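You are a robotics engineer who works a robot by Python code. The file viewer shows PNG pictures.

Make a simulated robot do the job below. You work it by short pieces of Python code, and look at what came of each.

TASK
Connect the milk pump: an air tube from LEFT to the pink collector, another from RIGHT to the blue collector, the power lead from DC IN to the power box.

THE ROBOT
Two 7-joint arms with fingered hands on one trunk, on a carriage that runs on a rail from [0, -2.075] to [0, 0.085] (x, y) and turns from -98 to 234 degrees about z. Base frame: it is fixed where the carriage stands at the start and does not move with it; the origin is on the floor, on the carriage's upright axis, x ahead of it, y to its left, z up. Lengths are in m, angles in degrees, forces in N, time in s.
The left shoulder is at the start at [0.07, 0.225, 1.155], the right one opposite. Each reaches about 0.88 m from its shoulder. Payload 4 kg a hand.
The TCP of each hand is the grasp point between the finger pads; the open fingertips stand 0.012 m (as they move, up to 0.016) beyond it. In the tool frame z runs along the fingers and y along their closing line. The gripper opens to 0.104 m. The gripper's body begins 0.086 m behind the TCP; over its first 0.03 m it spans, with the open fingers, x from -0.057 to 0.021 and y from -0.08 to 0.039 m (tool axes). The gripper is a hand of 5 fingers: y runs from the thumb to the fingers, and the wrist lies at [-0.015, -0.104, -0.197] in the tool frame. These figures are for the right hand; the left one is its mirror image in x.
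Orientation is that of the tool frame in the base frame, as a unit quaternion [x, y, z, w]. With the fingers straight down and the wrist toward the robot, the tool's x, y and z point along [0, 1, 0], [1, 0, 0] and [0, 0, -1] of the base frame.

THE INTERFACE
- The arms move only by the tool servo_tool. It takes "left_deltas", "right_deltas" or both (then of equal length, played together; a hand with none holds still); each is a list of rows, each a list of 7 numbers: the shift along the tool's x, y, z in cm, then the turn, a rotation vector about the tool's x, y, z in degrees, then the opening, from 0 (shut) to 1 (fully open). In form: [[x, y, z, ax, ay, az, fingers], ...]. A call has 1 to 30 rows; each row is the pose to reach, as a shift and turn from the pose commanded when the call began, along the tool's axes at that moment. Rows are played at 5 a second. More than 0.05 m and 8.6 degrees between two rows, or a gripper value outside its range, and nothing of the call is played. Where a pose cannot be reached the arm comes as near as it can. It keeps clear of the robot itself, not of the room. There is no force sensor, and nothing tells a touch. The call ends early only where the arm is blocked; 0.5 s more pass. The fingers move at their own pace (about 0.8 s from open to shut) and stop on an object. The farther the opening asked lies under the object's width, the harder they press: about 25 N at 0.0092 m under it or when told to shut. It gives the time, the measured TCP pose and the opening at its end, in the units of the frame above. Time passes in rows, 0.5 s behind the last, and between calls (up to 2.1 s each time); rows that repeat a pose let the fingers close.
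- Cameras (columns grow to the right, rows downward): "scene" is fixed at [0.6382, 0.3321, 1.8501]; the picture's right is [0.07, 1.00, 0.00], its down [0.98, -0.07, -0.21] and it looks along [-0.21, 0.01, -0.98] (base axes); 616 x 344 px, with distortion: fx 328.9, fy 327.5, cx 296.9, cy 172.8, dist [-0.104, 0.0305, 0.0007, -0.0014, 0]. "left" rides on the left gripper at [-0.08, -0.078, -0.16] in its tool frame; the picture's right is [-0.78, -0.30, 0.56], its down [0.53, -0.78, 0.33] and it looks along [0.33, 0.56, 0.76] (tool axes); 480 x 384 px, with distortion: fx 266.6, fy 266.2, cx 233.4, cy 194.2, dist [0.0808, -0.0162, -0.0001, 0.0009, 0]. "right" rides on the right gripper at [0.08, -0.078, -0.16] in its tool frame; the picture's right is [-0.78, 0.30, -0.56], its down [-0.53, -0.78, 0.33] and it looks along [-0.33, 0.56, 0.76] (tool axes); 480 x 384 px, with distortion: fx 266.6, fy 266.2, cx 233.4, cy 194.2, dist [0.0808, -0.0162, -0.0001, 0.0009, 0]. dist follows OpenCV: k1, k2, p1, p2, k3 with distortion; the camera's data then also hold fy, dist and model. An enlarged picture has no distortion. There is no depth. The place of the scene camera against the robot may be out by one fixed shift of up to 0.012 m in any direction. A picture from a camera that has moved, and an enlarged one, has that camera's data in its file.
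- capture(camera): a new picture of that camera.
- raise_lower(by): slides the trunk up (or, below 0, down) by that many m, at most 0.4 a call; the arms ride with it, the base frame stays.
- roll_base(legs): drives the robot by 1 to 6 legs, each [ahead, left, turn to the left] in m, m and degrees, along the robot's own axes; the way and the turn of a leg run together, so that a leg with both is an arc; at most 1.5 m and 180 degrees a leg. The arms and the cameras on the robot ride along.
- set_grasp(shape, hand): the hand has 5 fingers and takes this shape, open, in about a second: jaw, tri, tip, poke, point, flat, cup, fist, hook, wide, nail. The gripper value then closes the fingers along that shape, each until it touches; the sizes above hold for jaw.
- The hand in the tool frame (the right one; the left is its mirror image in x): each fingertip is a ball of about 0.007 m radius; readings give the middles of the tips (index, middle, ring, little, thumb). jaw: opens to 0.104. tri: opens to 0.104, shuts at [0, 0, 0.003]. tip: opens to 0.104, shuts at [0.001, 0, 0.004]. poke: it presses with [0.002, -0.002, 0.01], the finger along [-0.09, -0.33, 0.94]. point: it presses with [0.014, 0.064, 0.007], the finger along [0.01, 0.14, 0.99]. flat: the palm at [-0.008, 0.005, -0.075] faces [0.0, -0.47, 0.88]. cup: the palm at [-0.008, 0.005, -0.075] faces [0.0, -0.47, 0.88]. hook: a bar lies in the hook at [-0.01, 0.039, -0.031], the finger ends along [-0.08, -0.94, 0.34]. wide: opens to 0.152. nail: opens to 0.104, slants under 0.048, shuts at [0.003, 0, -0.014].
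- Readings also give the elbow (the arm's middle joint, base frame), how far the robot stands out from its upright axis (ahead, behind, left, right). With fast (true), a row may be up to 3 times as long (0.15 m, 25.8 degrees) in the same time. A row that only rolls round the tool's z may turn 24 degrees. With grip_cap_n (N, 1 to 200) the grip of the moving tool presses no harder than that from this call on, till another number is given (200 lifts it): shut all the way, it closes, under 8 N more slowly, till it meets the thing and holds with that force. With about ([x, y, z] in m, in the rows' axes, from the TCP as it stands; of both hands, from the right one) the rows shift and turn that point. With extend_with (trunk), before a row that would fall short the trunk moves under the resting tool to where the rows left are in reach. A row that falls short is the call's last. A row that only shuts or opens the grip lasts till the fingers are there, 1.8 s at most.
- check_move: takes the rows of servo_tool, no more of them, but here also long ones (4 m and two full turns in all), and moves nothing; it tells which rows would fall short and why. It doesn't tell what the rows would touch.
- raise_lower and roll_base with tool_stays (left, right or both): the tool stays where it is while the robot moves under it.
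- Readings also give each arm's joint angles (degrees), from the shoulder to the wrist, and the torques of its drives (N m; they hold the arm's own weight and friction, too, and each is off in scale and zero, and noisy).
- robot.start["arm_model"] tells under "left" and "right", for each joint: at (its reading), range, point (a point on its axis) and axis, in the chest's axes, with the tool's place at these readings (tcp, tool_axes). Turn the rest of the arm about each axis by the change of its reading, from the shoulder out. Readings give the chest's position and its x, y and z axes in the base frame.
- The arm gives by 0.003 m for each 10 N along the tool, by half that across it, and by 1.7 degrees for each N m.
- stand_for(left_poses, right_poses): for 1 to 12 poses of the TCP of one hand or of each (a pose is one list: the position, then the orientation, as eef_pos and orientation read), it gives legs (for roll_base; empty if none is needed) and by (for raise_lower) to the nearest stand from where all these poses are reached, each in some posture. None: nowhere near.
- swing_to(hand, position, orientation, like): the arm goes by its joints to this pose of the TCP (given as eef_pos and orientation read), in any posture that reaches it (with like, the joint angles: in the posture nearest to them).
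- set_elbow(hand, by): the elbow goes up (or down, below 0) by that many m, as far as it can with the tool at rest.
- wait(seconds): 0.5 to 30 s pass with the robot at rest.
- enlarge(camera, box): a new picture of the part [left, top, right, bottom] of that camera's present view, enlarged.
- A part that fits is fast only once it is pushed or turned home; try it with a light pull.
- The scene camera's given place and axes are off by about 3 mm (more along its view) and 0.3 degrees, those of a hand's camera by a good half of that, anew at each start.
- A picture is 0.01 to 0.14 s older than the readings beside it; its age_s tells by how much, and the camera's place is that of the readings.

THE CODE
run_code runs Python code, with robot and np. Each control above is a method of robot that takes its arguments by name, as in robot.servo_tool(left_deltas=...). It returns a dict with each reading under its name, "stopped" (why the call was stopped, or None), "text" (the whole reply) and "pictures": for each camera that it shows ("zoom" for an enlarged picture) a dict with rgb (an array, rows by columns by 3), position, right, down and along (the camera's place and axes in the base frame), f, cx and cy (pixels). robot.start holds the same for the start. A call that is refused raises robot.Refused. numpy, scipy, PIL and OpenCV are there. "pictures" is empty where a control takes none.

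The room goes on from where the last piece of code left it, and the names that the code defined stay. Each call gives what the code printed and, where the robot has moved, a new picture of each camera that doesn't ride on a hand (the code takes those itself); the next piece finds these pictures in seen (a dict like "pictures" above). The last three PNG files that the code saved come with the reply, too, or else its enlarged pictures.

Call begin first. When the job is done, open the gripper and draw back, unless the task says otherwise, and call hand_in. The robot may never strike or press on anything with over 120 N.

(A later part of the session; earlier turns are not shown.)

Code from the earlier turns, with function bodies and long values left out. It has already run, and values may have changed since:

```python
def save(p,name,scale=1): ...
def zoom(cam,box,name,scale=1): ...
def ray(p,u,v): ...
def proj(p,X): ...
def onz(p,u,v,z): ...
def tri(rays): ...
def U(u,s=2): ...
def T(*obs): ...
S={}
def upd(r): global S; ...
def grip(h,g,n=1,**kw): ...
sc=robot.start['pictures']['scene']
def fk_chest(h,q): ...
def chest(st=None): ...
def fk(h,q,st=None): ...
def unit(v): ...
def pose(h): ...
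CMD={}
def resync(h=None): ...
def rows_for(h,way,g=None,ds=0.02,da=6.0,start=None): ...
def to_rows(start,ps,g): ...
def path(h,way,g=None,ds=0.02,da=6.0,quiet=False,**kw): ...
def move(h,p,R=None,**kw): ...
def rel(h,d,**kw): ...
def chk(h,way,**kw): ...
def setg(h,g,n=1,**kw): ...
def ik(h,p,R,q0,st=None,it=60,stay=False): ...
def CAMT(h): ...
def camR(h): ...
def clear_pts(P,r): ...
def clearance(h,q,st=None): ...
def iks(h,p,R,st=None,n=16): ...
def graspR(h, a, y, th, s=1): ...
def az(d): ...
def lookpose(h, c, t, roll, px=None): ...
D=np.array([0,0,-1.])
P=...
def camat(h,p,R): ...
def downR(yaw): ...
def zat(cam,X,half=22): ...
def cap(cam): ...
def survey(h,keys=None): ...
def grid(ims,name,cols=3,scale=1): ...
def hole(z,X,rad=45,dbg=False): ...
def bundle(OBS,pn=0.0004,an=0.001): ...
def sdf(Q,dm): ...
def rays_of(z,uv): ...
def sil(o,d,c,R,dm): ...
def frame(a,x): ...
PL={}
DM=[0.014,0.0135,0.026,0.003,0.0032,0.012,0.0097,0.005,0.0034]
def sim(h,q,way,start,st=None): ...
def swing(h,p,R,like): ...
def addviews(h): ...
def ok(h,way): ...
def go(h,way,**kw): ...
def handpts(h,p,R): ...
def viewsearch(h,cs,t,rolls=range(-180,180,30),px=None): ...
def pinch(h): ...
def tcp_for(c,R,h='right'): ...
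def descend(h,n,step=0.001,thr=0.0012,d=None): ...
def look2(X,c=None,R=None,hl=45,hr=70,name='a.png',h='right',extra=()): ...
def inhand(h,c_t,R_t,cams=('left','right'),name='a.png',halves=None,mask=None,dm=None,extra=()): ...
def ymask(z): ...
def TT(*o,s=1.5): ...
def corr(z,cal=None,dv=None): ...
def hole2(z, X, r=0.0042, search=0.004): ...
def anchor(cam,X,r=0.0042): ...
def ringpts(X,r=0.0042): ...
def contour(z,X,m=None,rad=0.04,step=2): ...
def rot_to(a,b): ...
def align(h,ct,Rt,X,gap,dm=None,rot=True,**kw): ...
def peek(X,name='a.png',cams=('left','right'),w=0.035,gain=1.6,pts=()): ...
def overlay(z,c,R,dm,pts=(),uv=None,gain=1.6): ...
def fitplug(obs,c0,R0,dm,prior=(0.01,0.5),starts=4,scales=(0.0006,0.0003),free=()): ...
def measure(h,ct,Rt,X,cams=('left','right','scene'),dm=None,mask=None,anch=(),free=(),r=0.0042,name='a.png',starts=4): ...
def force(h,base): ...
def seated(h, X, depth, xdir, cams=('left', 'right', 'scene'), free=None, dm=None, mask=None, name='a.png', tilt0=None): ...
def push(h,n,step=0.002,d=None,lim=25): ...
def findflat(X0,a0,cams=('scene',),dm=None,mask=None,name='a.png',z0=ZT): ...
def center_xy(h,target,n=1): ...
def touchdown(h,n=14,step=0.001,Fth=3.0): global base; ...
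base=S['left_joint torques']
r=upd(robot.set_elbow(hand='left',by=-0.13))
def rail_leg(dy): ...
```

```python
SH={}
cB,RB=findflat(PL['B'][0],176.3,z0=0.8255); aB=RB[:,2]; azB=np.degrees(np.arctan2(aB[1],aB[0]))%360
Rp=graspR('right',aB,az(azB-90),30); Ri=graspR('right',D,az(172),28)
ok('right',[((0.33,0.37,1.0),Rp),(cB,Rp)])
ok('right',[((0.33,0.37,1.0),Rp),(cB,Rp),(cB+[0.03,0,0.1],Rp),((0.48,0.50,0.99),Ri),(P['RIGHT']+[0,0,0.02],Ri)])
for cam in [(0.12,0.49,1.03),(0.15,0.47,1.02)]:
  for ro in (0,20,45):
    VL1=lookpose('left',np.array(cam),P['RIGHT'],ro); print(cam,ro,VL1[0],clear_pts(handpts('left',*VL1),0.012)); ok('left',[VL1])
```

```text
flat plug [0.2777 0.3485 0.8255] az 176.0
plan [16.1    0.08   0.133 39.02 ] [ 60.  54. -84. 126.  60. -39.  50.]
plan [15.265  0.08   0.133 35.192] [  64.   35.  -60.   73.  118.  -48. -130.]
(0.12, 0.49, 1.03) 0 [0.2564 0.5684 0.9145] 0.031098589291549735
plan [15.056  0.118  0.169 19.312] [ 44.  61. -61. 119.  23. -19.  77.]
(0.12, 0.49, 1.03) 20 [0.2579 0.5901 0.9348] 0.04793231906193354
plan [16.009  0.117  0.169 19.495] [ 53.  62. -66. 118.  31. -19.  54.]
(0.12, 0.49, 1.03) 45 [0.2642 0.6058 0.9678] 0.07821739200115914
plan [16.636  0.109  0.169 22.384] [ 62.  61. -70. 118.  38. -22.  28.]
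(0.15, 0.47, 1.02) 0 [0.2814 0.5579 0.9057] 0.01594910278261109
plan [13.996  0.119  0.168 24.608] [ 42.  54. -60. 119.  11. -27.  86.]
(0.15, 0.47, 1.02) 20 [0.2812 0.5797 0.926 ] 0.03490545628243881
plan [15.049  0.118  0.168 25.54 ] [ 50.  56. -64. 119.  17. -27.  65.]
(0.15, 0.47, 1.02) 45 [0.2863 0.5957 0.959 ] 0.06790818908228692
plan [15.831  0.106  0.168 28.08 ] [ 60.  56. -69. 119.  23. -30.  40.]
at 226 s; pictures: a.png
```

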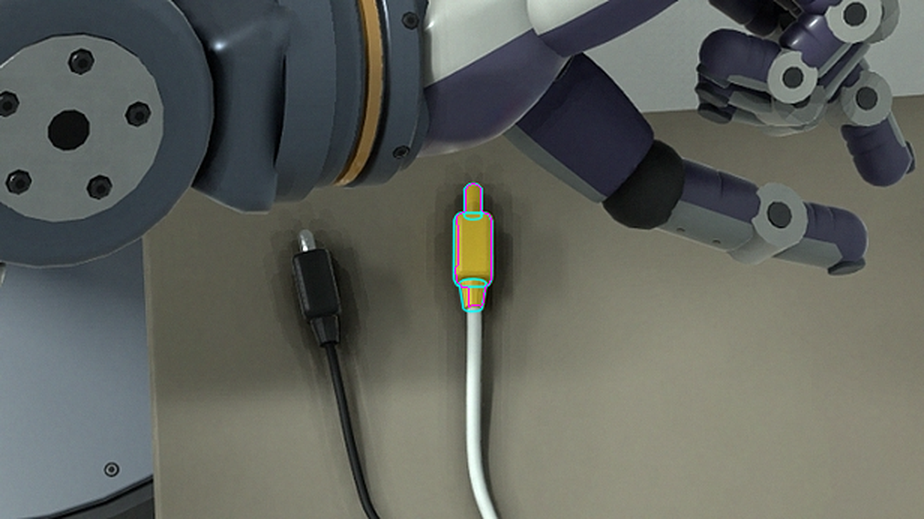

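```python
VL1=lookpose('left',np.array((0.12,0.49,1.03)),P['RIGHT'],30); go('left',[VL1])
setg('right',0.25)
go('right',[((0.33,0.37,1.0),Rp),(tcp_for(cB+[0,0,0.035],Rp),Rp)])
def refit(h,c0,R0,cams=('left','right','scene'),dm=None,mask=None):
    dm=DM if dm is None else dm; obs=[]
    for cam in cams:
        dist=np.linalg.norm(c0-(sc['position'] if cam=='scene' else camat(cam,*pose(cam))['position']))
        z=zat(cam,c0,max(29,266*0.04/dist))
        if z is not None: obs.append((z,contour(z,c0,None if mask is None else mask(z),rad=0.033)))
    c,R,_=fitplug(obs,c0,R0,dm,prior=(0.002,0.1),free=[k for k in cams if k!=h])
    grid([overlay(z,c,R,dm,pinch(h),uv,gain=2)[:,:616] for z,uv in obs],'a.png'); return c,R
c,R=refit('right',cB,RB)
```

```text
plan [16.341  0.115  0.169 20.305] [ 57.  62. -68. 118.  34. -20.  44.]
left at [0.2574 0.5988 0.9482] err mm [-2.4  0.7  1. ] deg 0.25 w 0.0103 q [56.0, 61.9, -66.5, 118.1, 34.7, -20.6, 43.2]
right width 0.0252 [[0.0, 0.0199, 0.0038], [-0.0001, -0.0212, 0.0032]]
plan [14.967  0.117  0.133 42.112] [ 64.  56. -83. 129.  65. -42.  50.]
right at [0.2793 0.3484 0.8639] err mm [-0.5 -0.3  1.2] deg 0.09 w 0.0252 q [62.8, 55.4, -81.3, 128.9, 65.2, -42.7, 50.0]
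free shift scene [ 0.   0.7 -0. ]
fit: inliers 0.79 c [0.2763 0.3499 0.8272] axis [-0.9973  0.0714 -0.0161] xdir [-0.0714 -0.9974 -0.001 ]
at 236 s; pictures: scene, a.png
```

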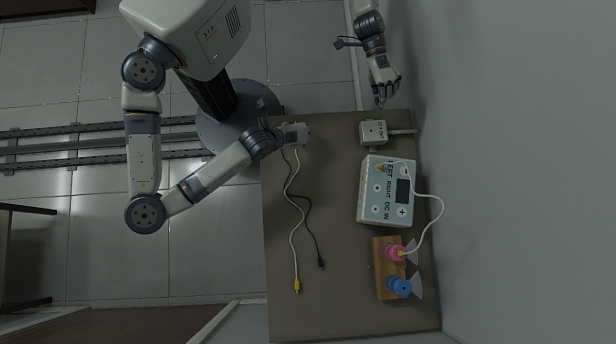

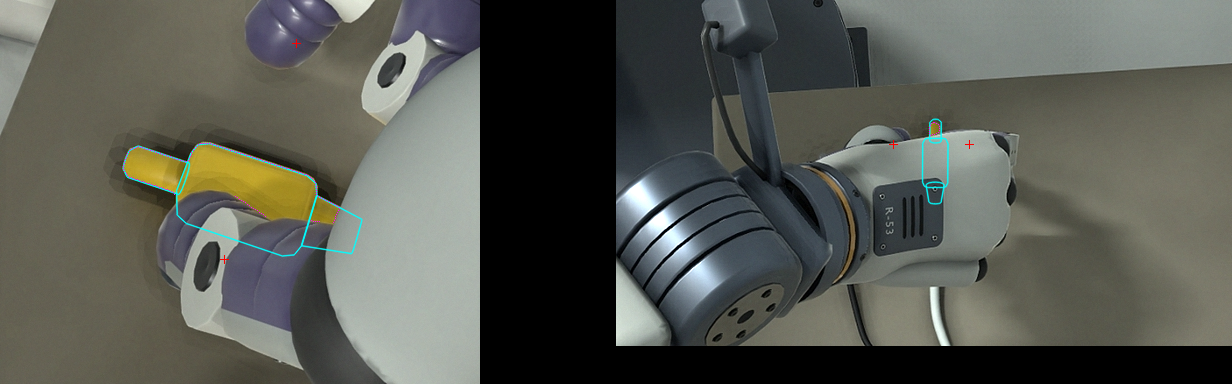

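```python
cB=np.array([0.2765,0.3495,0.826]); tgt=cB-0.002*aB
move('right',tcp_for(tgt+[0,0,0.010],Rp),Rp,ds=0.008); center_xy('right',tgt,2)
t=touchdown('right'); print(np.mean(pinch('right'),axis=0)-tgt)
peek(cB,cams=('right',),name='b.png')
if t:
    rel('right',[0,0,0.0005]); setg('right',0.0,4); print(force('right',base))
    p,R=pose('right')
    ct,Rt,obs=measure('right',R.T@(cB-p),R.T@RB,cB,cams=('right',))
```

```text
right at [0.2795 0.3513 0.8389] err mm [-1.1  1.7  0.7] deg 0.13 w 0.0252 q [59.9, 54.7, -82.5, 126.7, 62.5, -40.4, 48.9]
xy off [ 0.7 -1.4 -0. ]
xy off [-0.4  0.6 -0. ]
0 [0.2779 0.3487 0.8369] err [-3.3  0.2  0.7] tips 0.8336 0.8341 F [-0.5  1.6 -1. ]
1 [0.2792 0.3492 0.8353] err [-2.   0.7  0.1] tips 0.832 0.8325 F [-0.3  1.6 -1.1]
2 [0.2805 0.3484 0.8346] err [-0.7 -0.1  0.4] tips 0.8313 0.8318 F [-0.1  0.9 -0.4]
3 [0.2791 0.3486 0.833 ] err [-2.1  0.1 -0.2] tips 0.8297 0.8302 F [-0.7  1.3 -1. ]
4 [0.28   0.349  0.8321] err [-1.2  0.5 -0.1] tips 0.8288 0.8293 F [-0.  -0.5 -0.8]
5 [0.2801 0.349  0.832 ] err [-1.1  0.5  0.8] tips 0.8287 0.8292 F [-1.   2.2 -3.3]
[-0.0001 -0.0009  0.0029]
right at [0.2801 0.3489 0.8319] err mm [-1.1  0.4  0.2] deg 0.13 w 0.0261 q [59.1, 54.7, -82.7, 126.4, 61.8, -39.9, 48.6]
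right width 0.0108 [[0.0013, 0.0122, 0.0037], [0.0011, -0.0118, 0.004]]
[ 0.7025  0.4619 -0.1025]
fit: inliers 0.69 c [0.2772 0.3489 0.8256] axis [-0.9974  0.0714 -0.0027] xdir [-0.0714 -0.9974  0.0036]
in hand c [-1.8  0.4  6.5] axis [0.8643 0.0016 0.503 ] | tip-hole mm [-24.2   1.2  -0.5] tilt 89.8
at 243 s; pictures: scene, b.png, a.png
```

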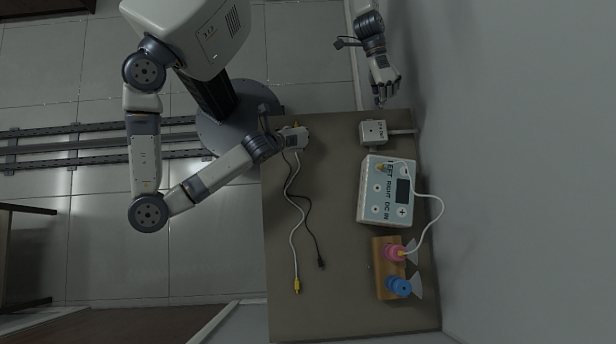

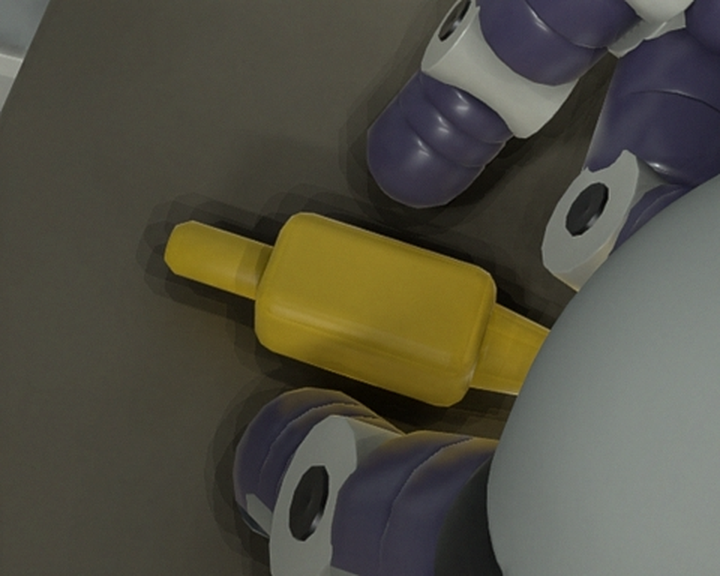

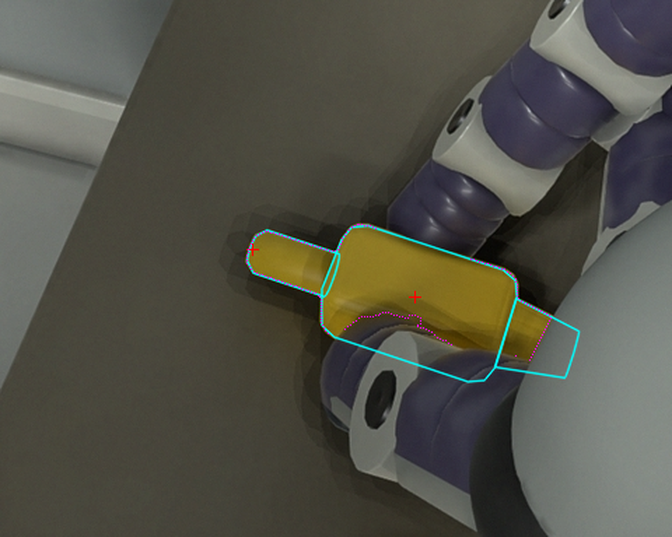

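```python
rel('right',[0.005,0,0.05],ds=0.008); print(S['right_width'])
Rm=graspR('right',0.7*az(200)+0.7*D,az(110),30)
go('right',[((0.35,0.39,0.96),Rm),((0.45,0.47,0.99),graspR('right',0.25*az(240)+D,az(150),30)),((0.50,0.525,0.985),Ri)],ds=0.015,da=5)
grid([cap('left'),cap('right')],'b.png',scale=1.5)
zoom('scene',[280,130,440,320],'c.png',2);
```

```text
right at [0.2838 0.3486 0.8814] err mm [-2.4  0.1 -0.3] deg 0.13 w 0.0109 q [66.2, 56.3, -81.0, 129.4, 69.2, -43.7, 49.3]
0.0109
plan [14.632  0.139  0.133 33.993] [  71.   45.  -68.   85.  125.  -45. -126.]
right at [0.497  0.526  0.9846] err mm [-3.   1.  -0.4] deg 0.28 w 0.011 q [68.0, 44.4, -64.4, 85.1, 122.1, -45.7, -125.3]
at 251 s; pictures: scene, b.png, c.png
```

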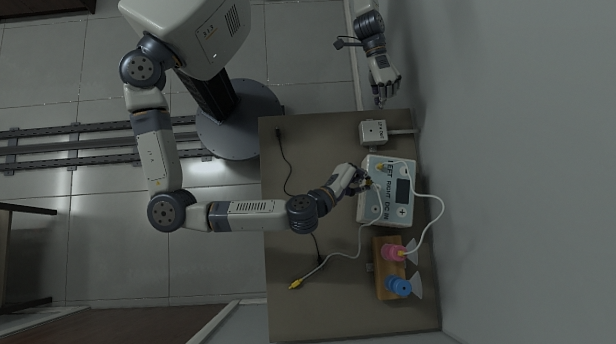

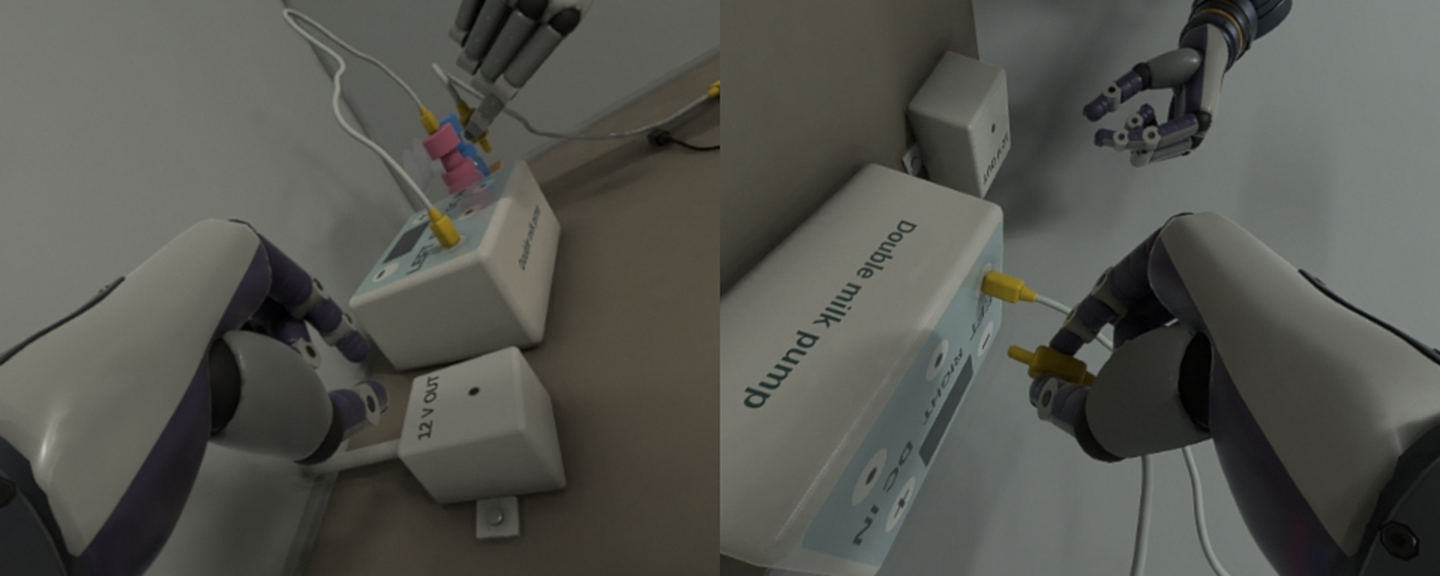

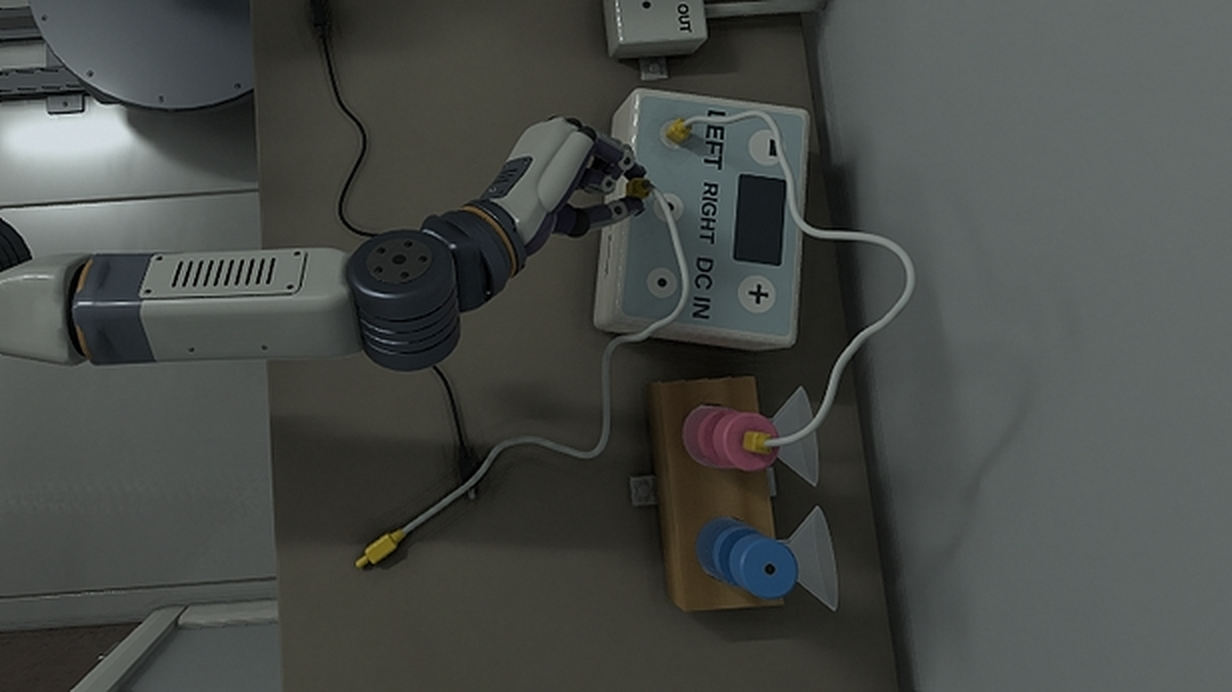

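```python
KNOWN=['LEFT','pink']
_contour=contour
def contour(z,X,m=None,rad=0.04,step=2):
    uv=_contour(z,X,m,rad,step)
    if not len(uv): return uv
    o,d=rays_of(z,uv); keep=np.ones(len(uv),bool)
    for k in KNOWN:
        if np.linalg.norm(P[k]+[0,0,0.013]-X)<0.02: continue
        for zz in np.arange(-0.02,0.04,0.004):
            v=P[k]+[0,0,zz]-o; keep&=np.linalg.norm(v-d*(d@v)[:,None],axis=1)>0.012
    return uv[keep]
move('right',P['RIGHT']+[0.001,-0.005,0.048],Ri,ds=0.01)
anchor('scene',P['blue']); SH['scene']=np.array([-0.0003,-0.0001,0])
ct,Rt,obs=measure('right',ct,Rt,P['RIGHT'],anch=('left','right'))
```

```text
right at [0.5019 0.5655 0.9654] err mm [-3.   1.5 -0.7] deg 0.23 w 0.011 q [67.8, 37.0, -63.9, 75.4, 121.3, -47.1, -129.1]
scene anchor shift mm [-0.1  0.1 -0. ] score 0.46
left anchor shift mm [ 0.7 -1.5  1.3] score 0.33
right anchor shift mm [-0.9 -0.5 -0.9] score 0.26
fit: inliers 0.42 c [0.5023 0.5696 0.9649] axis [-0.0457 -0.0253 -0.9986] xdir [ 0.9828 -0.1799 -0.0404]
in hand c [-1.5  0.1  3.9] axis [0.8978 0.0391 0.4386] | tip-hole mm [-2.7  0.  21.9] tilt 3.0
at 254 s; pictures: scene, a.png
```

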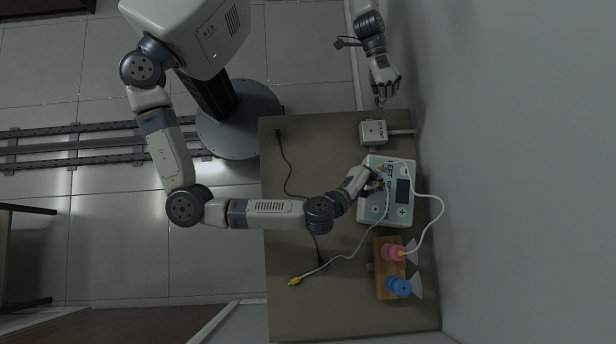

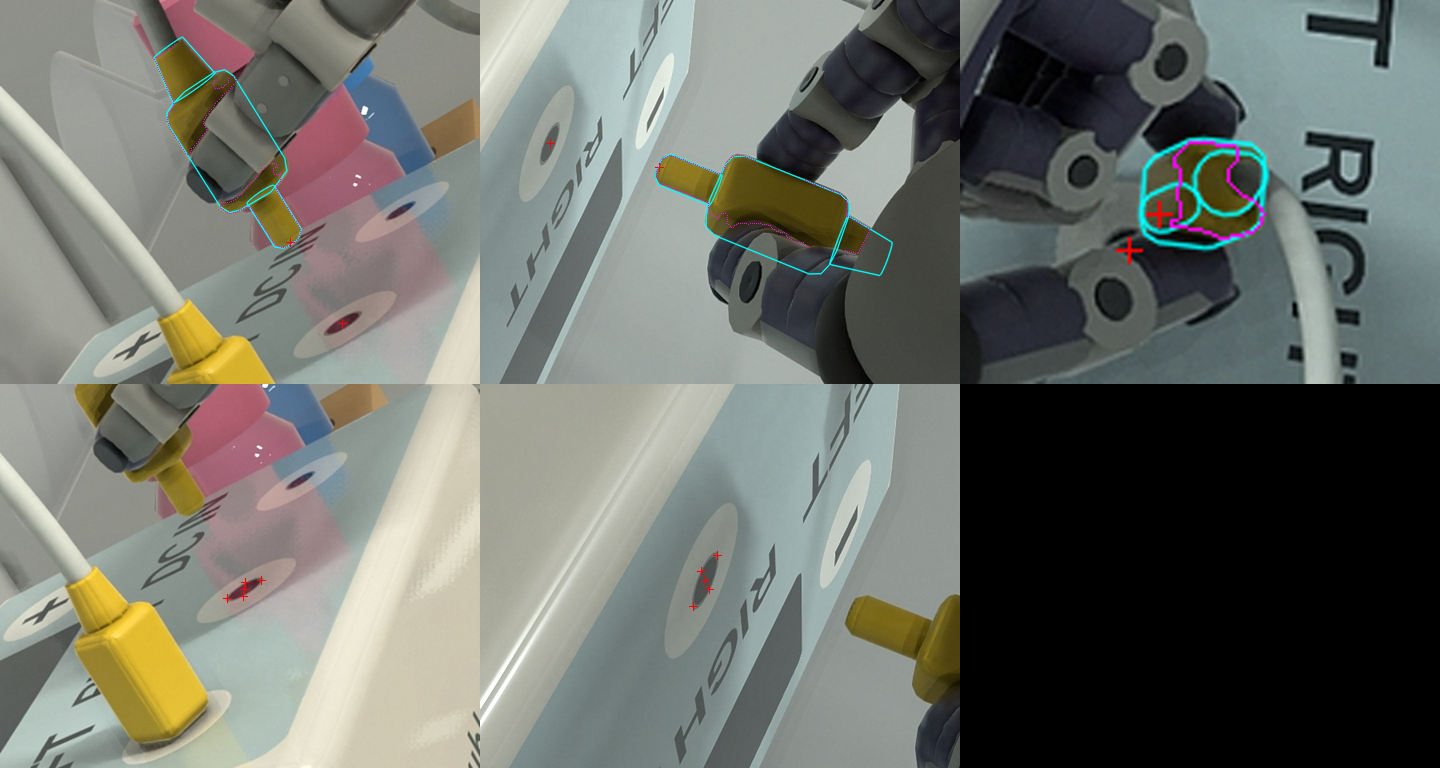

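```python
align('right',ct,Rt,P['RIGHT'],0.004)
ct,Rt,obs=measure('right',ct,Rt,P['RIGHT'],anch=('left','right'))
```

```text
right at [0.5043 0.5642 0.9482] err mm [-2.2  0.9  0.1] deg 0.25 w 0.011 q [65.6, 37.2, -63.6, 75.9, 119.7, -45.5, -132.0]
   expected tip-hole [ 0.8 -0.8  4.7]
left anchor shift mm [ 0.7 -1.6  1.2] score 0.34
right anchor shift mm [0.5 0.3 0.8] score 0.14
fit: inliers 0.39 c [0.5042 0.5688 0.9472] axis [ 0.0026 -0.0112 -0.9999] xdir [ 0.9854 -0.1704  0.0045]
in hand c [-1.1  0.8  4.5] axis [0.9005 0.0338 0.4334] | tip-hole mm [ 0.4 -0.5  4.1] tilt 0.7
at 256 s; pictures: scene, a.png
```

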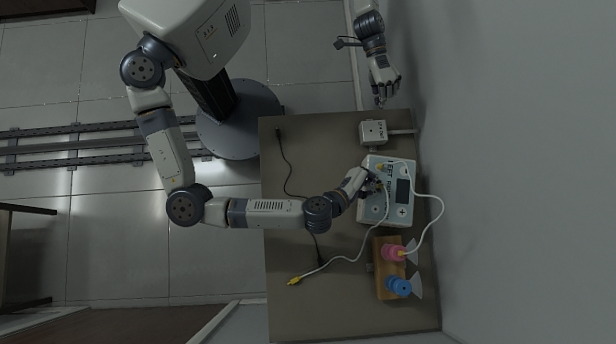

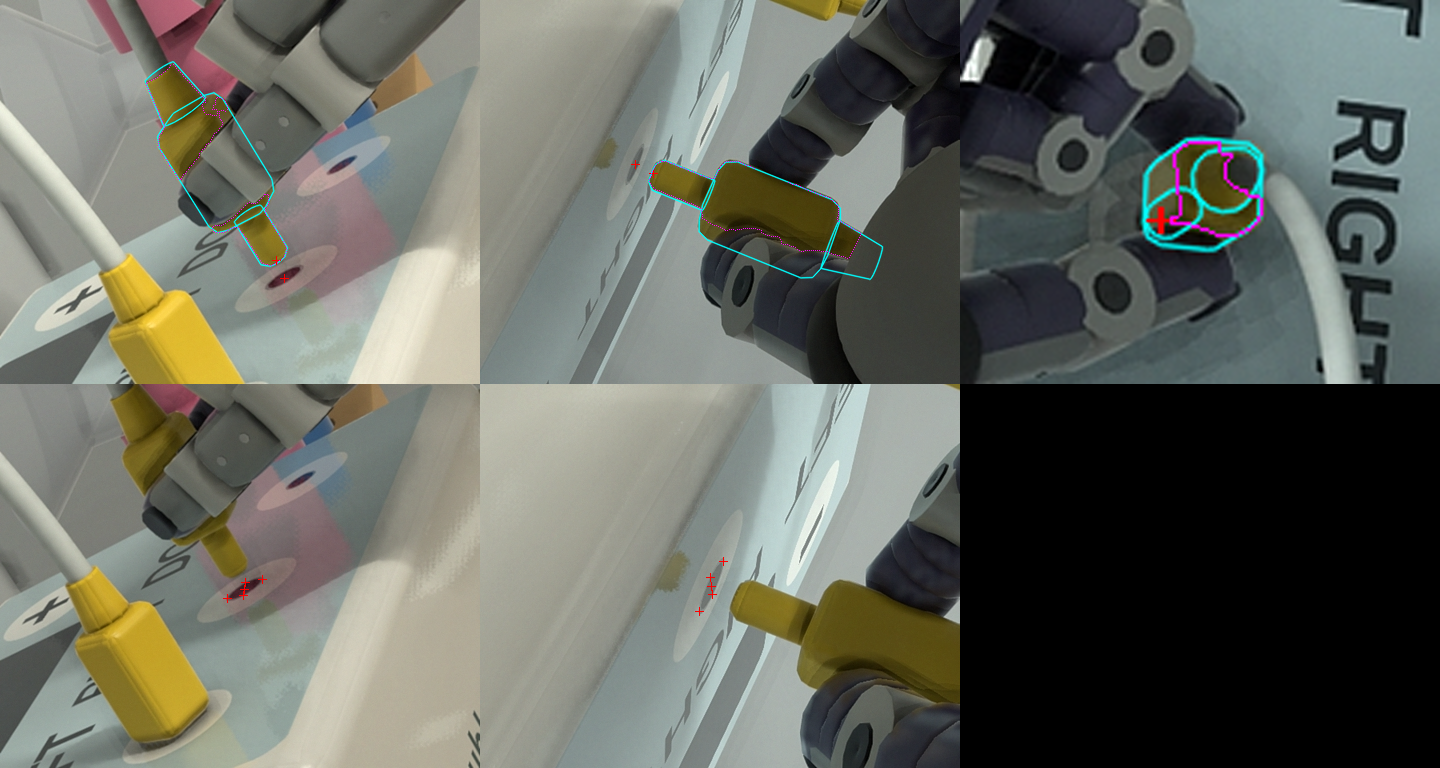

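```python
rel('right',[-0.0002,0.0005,-0.002]); base=S['right_joint torques']
push('right',3,0.002,lim=4)
peek(P['RIGHT']+[0,0,0.012],w=0.03)
```

```text
right at [0.505  0.5643 0.9464] err mm [-1.3  0.5  0.3] deg 0.5 w 0.0114 q [65.4, 37.1, -63.6, 75.8, 119.7, -45.5, -132.2]
0 tcp [0.5037 0.5652 0.944 ] err [-2.6  1.4 -0.1] w 0.0124 F [-0.2 -0.4  0.6]
1 tcp [0.5046 0.5646 0.9414] err [-1.7  0.8 -0.7] w 0.0129 F [ 1.2 -1.9 -0.1]
2 tcp [0.5053 0.5646 0.9392] err [-1.   0.8 -0.9] w 0.0105 F [ 1.2 -1.5 -1.4]
at 259 s; pictures: scene, a.png
```

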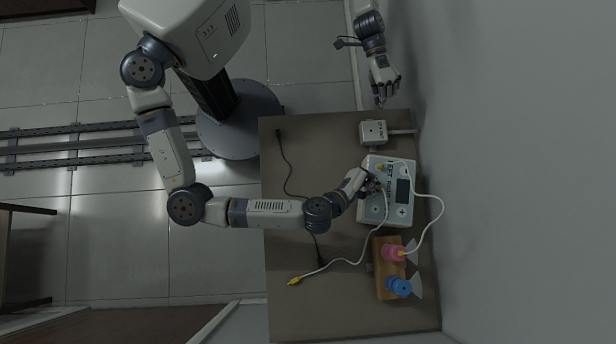

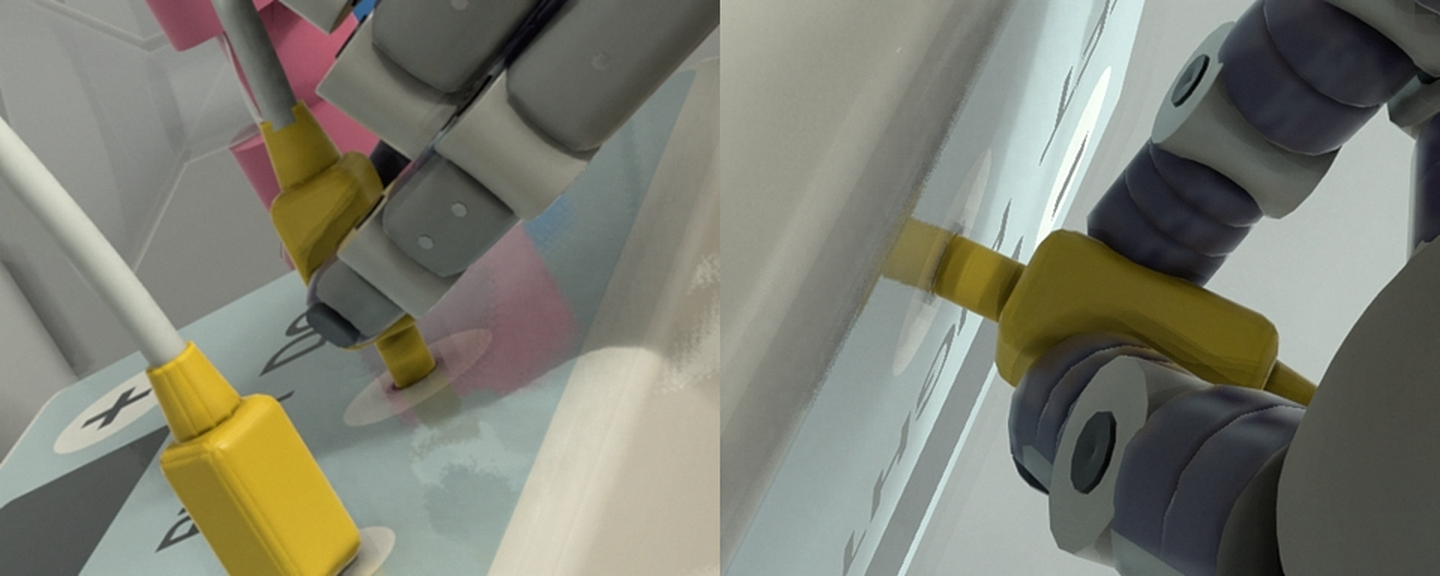

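```python
push('right',4,0.002,lim=7)
c,R,dp=seated('right',P['RIGHT'],0.007,az(170)); print(pinch('right'))
```

```text
0 tcp [0.5059 0.5645 0.9387] err [-0.4  0.7  0.6] w 0.0106 F [ 0.8 -1.5 -1.8]
1 tcp [0.5049 0.5636 0.9382] err [-1.4 -0.2  2.1] w 0.0096 F [ 0.9 -0.4 -4.5]
2 tcp [0.5053 0.5655 0.9369] err [-1.   1.7  2.8] w 0.0096 F [ 1.1  0.  -5.7]
3 tcp [0.5047 0.5644 0.9364] err [-1.6  0.6  4.3] w 0.0095 F [ 2.  -0.4 -7.9]
depth mm 7.0 centre off mm [ 1.1 -1.4] tilt 5.5 xdir az 171 inl 0.33
(array([0.4954, 0.5677, 0.9344]), array([0.5135, 0.564 , 0.9349]))
at 262 s; pictures: scene, a.png
```

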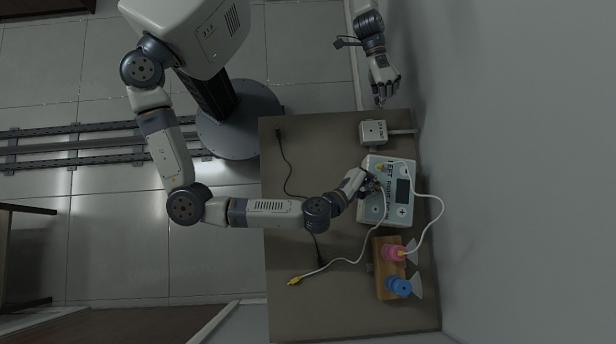

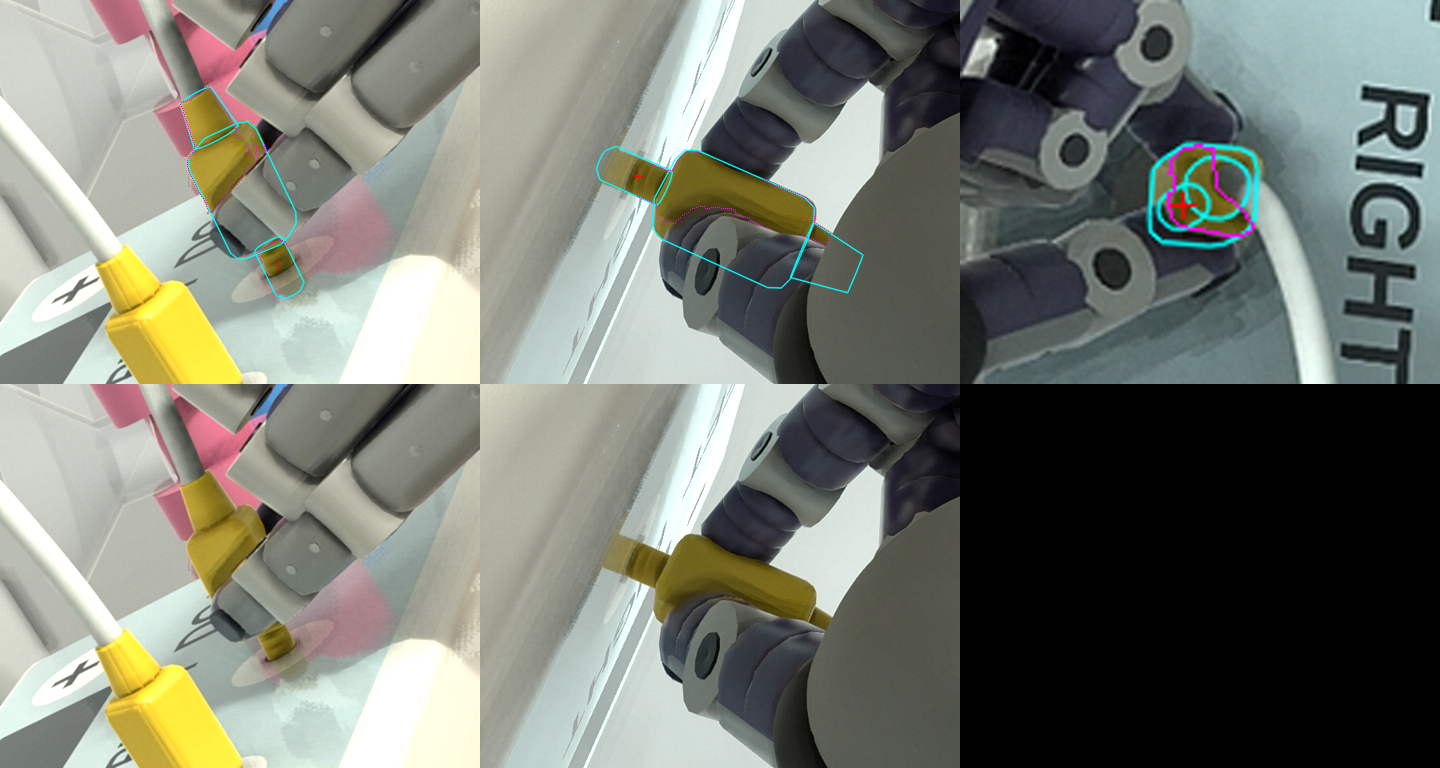

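```python
rel('right',[-0.001,0.001,0.004]); setg('right',0.25,2)
Rg=graspR('right',D,az(171),28); tgt=P['RIGHT']+[0,0,0.0235]
move('right',tcp_for(tgt,Rg),Rg,ds=0.004,da=3); center_xy('right',tgt,2)
c,R,dp=seated('right',P['RIGHT'],0.007,az(170),name='b.png'); print(pinch('right'))
base=S['right_joint torques']
setg('right',0.0,4); print(force('right',base))
push('right',4,0.002,lim=10)
c,R,dp=seated('right',P['RIGHT'],0.007,az(170)); print(pinch('right'))
```

```text
right at [0.5042 0.5648 0.9354] err mm [-1.1 -0.  -0.7] deg 0.21 w 0.0095 q [64.8, 37.0, -64.2, 75.3, 120.5, -44.8, -133.8]
right width 0.0305 [[0.0004, 0.0207, 0.0043], [0.0003, -0.0212, 0.002]]
right at [0.5015 0.5671 0.9429] err mm [-1.6  0.4 -0.7] deg 0.37 w 0.0305 q [66.0, 36.5, -64.6, 74.9, 120.5, -45.1, -129.9]
xy off [ 1.7 -0.7  0. ]
xy off [0.  0.3 0. ]
depth mm 5.9 centre off mm [ 1.7 -0.9] tilt 5.0 xdir az 172 inl 0.4
(array([0.4833, 0.5729, 0.9394]), array([0.5244, 0.5644, 0.9406]))
right width 0.0069 [[0.0007, 0.0095, 0.0044], [-0.0002, -0.0123, 0.0038]]
[ 0.3607  0.1388 -0.0093]
0 tcp [0.5028 0.5662 0.9415] err [-1.7  0.  -0.1] w 0.0069 F [ 1.   0.6 -2.8]
1 tcp [0.503  0.5671 0.9415] err [-1.5  0.9  1.9] w 0.0069 F [ 1.5 -1.1 -3.8]
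2 tcp [0.5031 0.5671 0.941 ] err [-1.4  0.9  3.4] w 0.0068 F [ 0.9  0.7 -6.4]
3 tcp [0.503  0.5671 0.94  ] err [-1.5  0.9  4.4] w 0.0065 F [ 1.5  0.7 -7.7]
depth mm 7.4 centre off mm [0.1 0.1] tilt 0.3 xdir az 169 inl 0.34
(array([0.4942, 0.5721, 0.9373]), array([0.5169, 0.5666, 0.9404]))
at 270 s; pictures: scene, b.png, a.png
```

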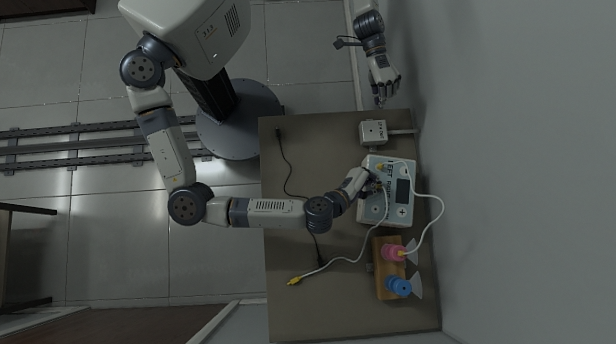

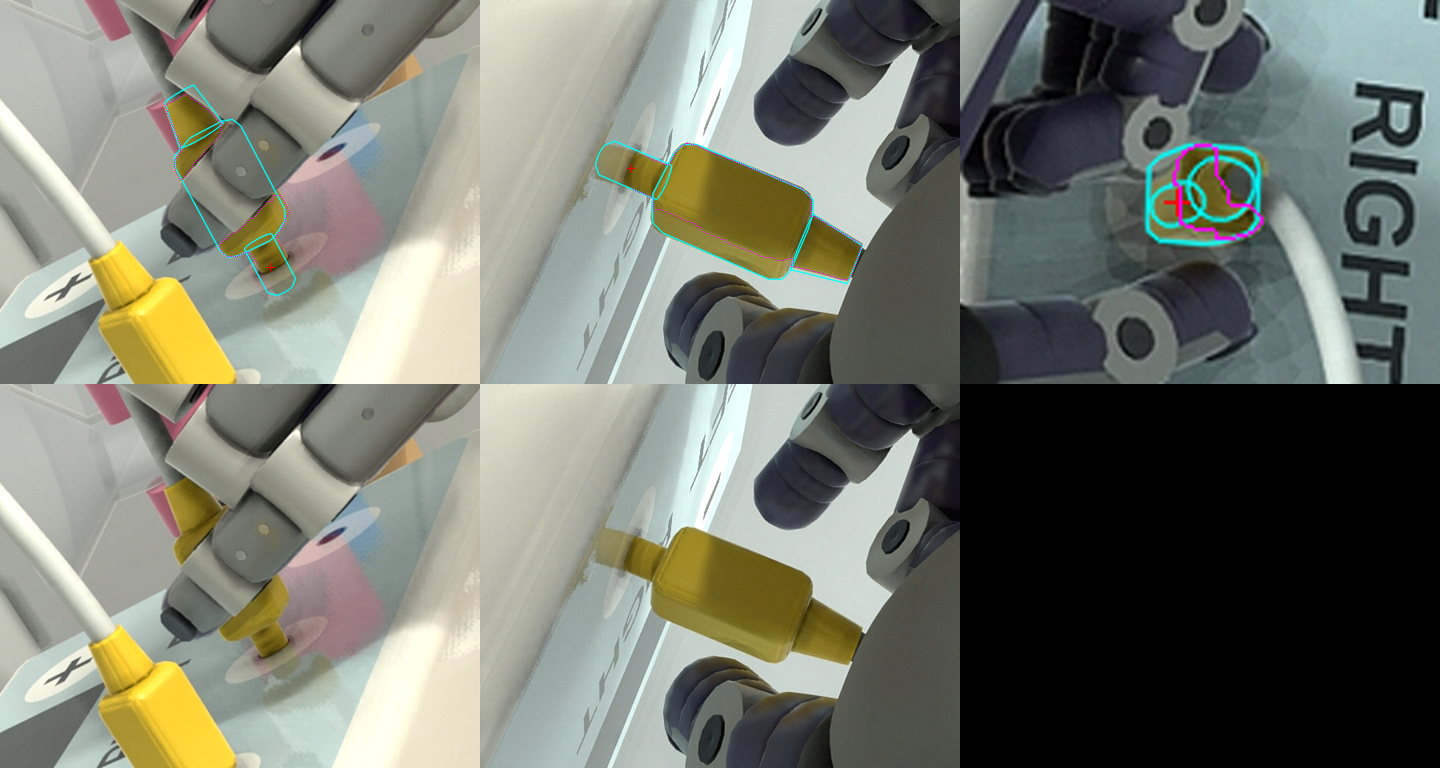

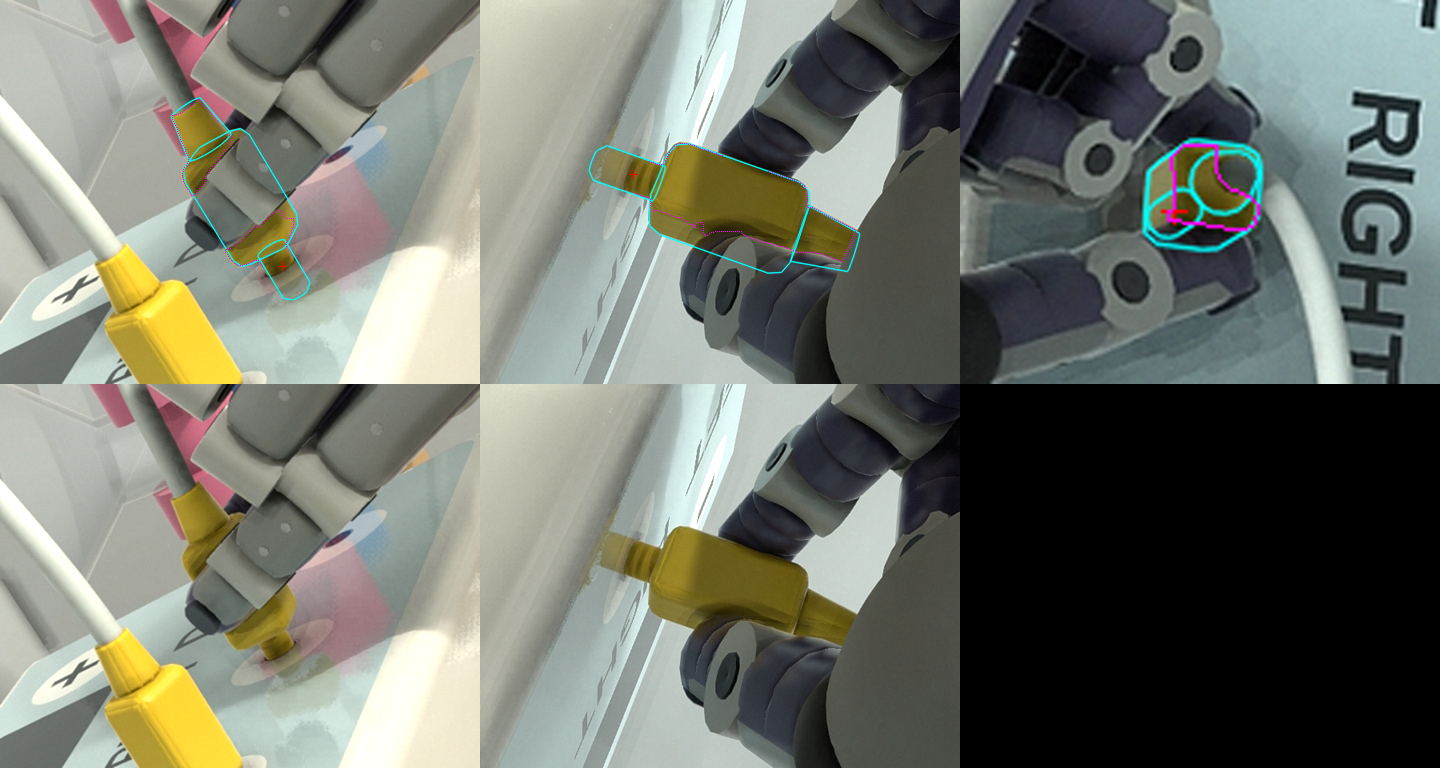

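```python
push('right',8,0.002,lim=17.5)
c,R,dp=seated('right',P['RIGHT'],0.012,az(170)); print(pinch('right'))
```

```text
0 tcp [0.5013 0.5659 0.9373] err [-3.2 -0.3  3.7] w 0.0065 F [ 1.1  0.4 -8.6]
1 tcp [0.5019 0.5666 0.9384] err [-2.6  0.4  6.8] w 0.0064 F [  1.5   0.6 -10.7]
2 tcp [0.5026 0.5673 0.9351] err [-1.9  1.1  5.5] w 0.0064 F [ 1.1  0.1 -9.1]
3 tcp [0.5028 0.5673 0.9349] err [-1.7  1.1  7.3] w 0.0064 F [  1.2  -0.8 -10.4]
4 tcp [0.5029 0.5662 0.934 ] err [-1.6  0.   8.4] w 0.0064 F [  1.5  -0.  -13.9]
5 tcp [0.5029 0.5663 0.9337] err [-1.6  0.1 10.1] w 0.0064 F [  1.8  -0.6 -15.6]
!! short [-0.0016  0.0002  0.0119] 0.720569382749669
clock: 273.1
left_eef_pos: [0.2569, 0.5969, 0.9491]
left_orientation: [0.585, 0.743, 0.239, 0.222]
left_width: 0.0103
left_shape: tip
left_fingertips: [[-0.0022, 0.0125, 0.004], [0.0096, -0.0042, -0.0472], [0.0239, -0.0083, -0.0548], [0.0359, -0.008, -0.0616], [-0.0012, -0.0136, 0.0029]]
left_joint angles: [54.7, 61.6, -66.1, 117.7, 33.5, -20.2, 43.5]
left_joint torques: [14.97, 6.93, 7.89, 1.36, -0.22, 1.13, -0.02]
left_elbow: [-0.2678, 0.5621, 1.0422]
right_eef_pos: [0.5029, 0.5664, 0.9335]
right_orientation: [-0.553, 0.651, 0.337, 0.396]
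right_width: 0.0064
right_shape: tip
right_fingertips: [[0.0007, 0.0095, 0.0044], [-0.0075, -0.0016, -0.0592], [-0.0247, -0.0035, -0.0663], [-0.0359, -0.0066, -0.0704], [-0.0012, -0.0131, 0.0015]]
right_joint angles: [64.0, 36.1, -63.1, 74.1, 120.8, -44.9, -132.4]
right_joint torques: [5.51, 3.75, -4.33, -1.54, -1.16, -1.32, 0.46]
right_elbow: [0.5288, 0.0705, 1.019]
right joints allow a turn about the tool's z of: [160.0, -220.0]
trunk travel left (down, up): [-0.633, 0.307]
robot x, y, heading: [0.002, 0.0671, 51.3]
stands out: [0.725, 1.923, 0.59, 1.577]
chest position: [-0.0016, 0.0668, 1.1371]
chest axes: [[0.6252, 0.7805, 0.0024], [-0.7805, 0.6252, -0.0005], [-0.0019, -0.0015, 1.0]]
6 tcp [0.5029 0.5664 0.9335] err [0. 0. 0.] w 0.0064 F [  1.   -0.  -18.3]
depth mm 12.5 centre off mm [ 0.3 -0.3] tilt 1.7 xdir az 176 inl 0.32
(array([0.4941, 0.5715, 0.9309]), array([0.5161, 0.5661, 0.9339]))
at 273 s; pictures: scene, a.png
```

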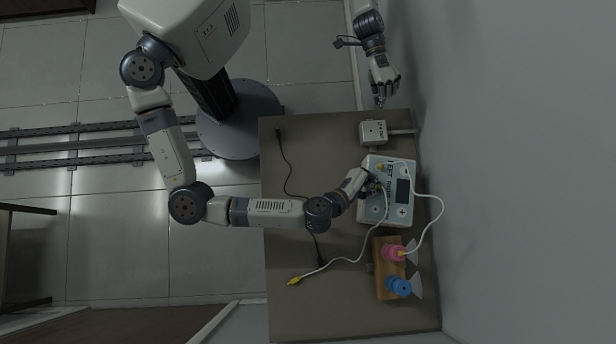

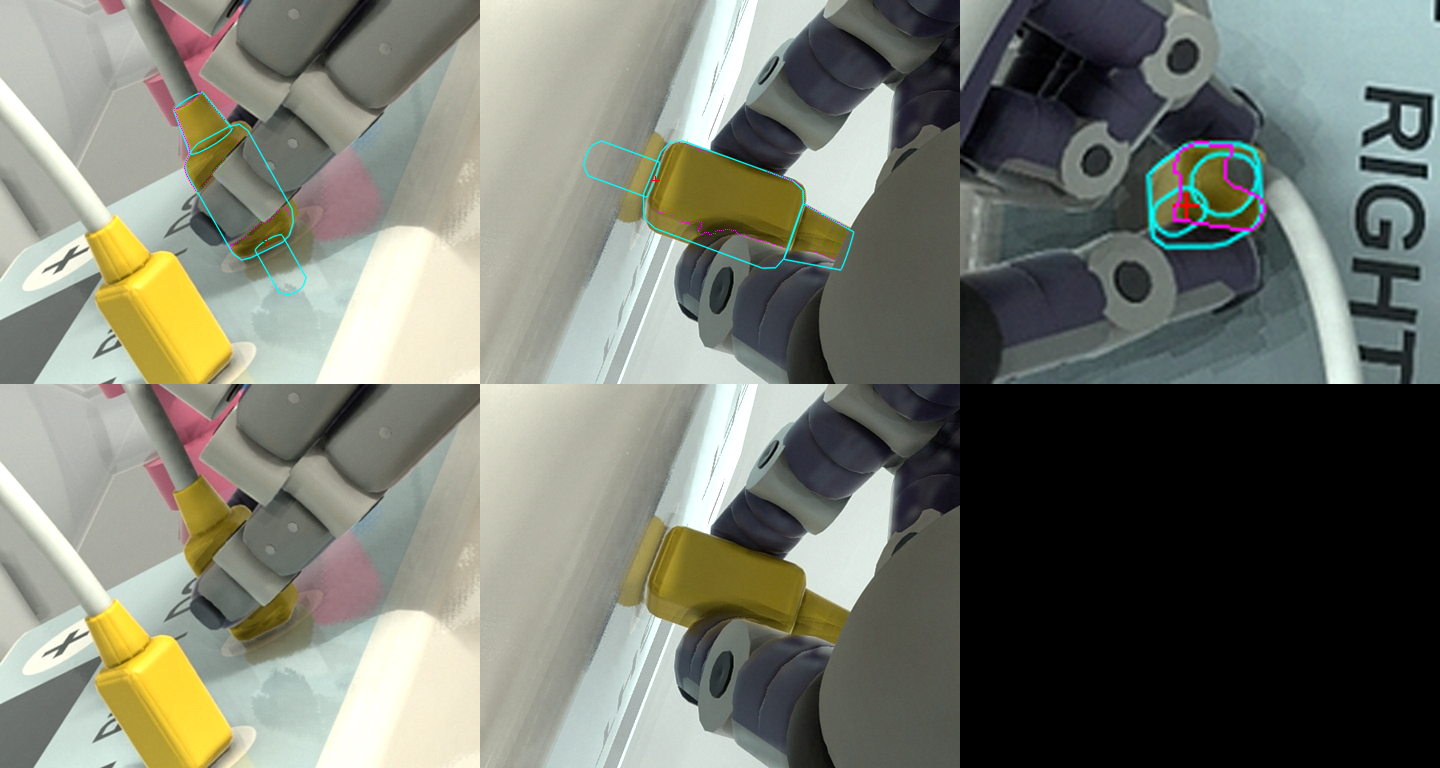

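```python
CMD['right']=(pose('right')[0]-np.array([-0.0016,0.0002,0.0119]),Rg)
def pulltest(h,Fp=2.5):
    for i in range(12):
        F=force(h,base)
        if F[2]>Fp: break
        push(h,1,d=np.array([0,0,0.004 if F[2]<-7 else 0.0015]),lim=99)
pulltest('right')
seated('right',P['RIGHT'],0.012,az(172),name='b.png')
rel('right',[0,0,-0.002]); setg('right',0.27,2)
p,R=CMD['right']; hdir=unit(R[:,2]*[1,1,0])
rel('right',-0.05*hdir+[0,0,0.008],ds=0.01); rel('right',-0.04*hdir+[0,0,0.04])
peek(P['RIGHT']+[0,0,0.012],w=0.04)
zoom('scene',[280,130,440,320],'c.png',2); KNOWN.append('RIGHT')
```

```text
0 tcp [0.5033 0.566  0.9331] err [-1.2 -0.2  7.5] w 0.0065 F [  1.3  -1.6 -13.2]
0 tcp [0.5032 0.5665 0.9332] err [-1.3  0.3  3.6] w 0.0065 F [ 0.9 -2.  -8.2]
0 tcp [0.5031 0.5668 0.9358] err [-1.4  0.6  2.2] w 0.0065 F [ 1.5 -0.8 -4. ]
0 tcp [0.503  0.5667 0.936 ] err [-1.5  0.5  0.9] w 0.0064 F [ 0.5 -2.2 -2.2]
0 tcp [0.5031 0.5668 0.9361] err [-1.4  0.6 -0.5] w 0.0064 F [ 1.3 -0.9 -1.4]
0 tcp [0.5031 0.5667 0.9363] err [-1.4  0.5 -1.8] w 0.0064 F [ 1.9 -2.2  0. ]
0 tcp [0.5033 0.5657 0.9357] err [-1.2 -0.5 -3.9] w 0.0065 F [ 1.8 -0.5  4.6]
depth mm 12.5 centre off mm [0.4 0.2] tilt 1.9 xdir az 163 inl 0.24
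right at [0.5036 0.5656 0.9357] err mm [-0.9 -0.6 -1.9] deg 0.3 w 0.0065 q [65.1, 36.5, -64.2, 74.5, 121.1, -45.0, -131.2]
right width 0.0307 [[-0.0008, 0.0219, 0.0045], [-0.0004, -0.0211, 0.004]]
right at [0.4947 0.5163 0.9439] err mm [-2.  -0.5 -1.7] deg 0.18 w 0.0306 q [63.0, 45.5, -64.5, 86.7, 121.3, -42.3, -127.8]
right at [0.4893 0.4761 0.9838] err mm [-1.1 -1.2 -1.8] deg 0.18 w 0.0306 q [64.4, 52.8, -62.8, 96.4, 120.7, -42.6, -121.4]
at 281 s; pictures: scene, b.png, a.png, c.png
```

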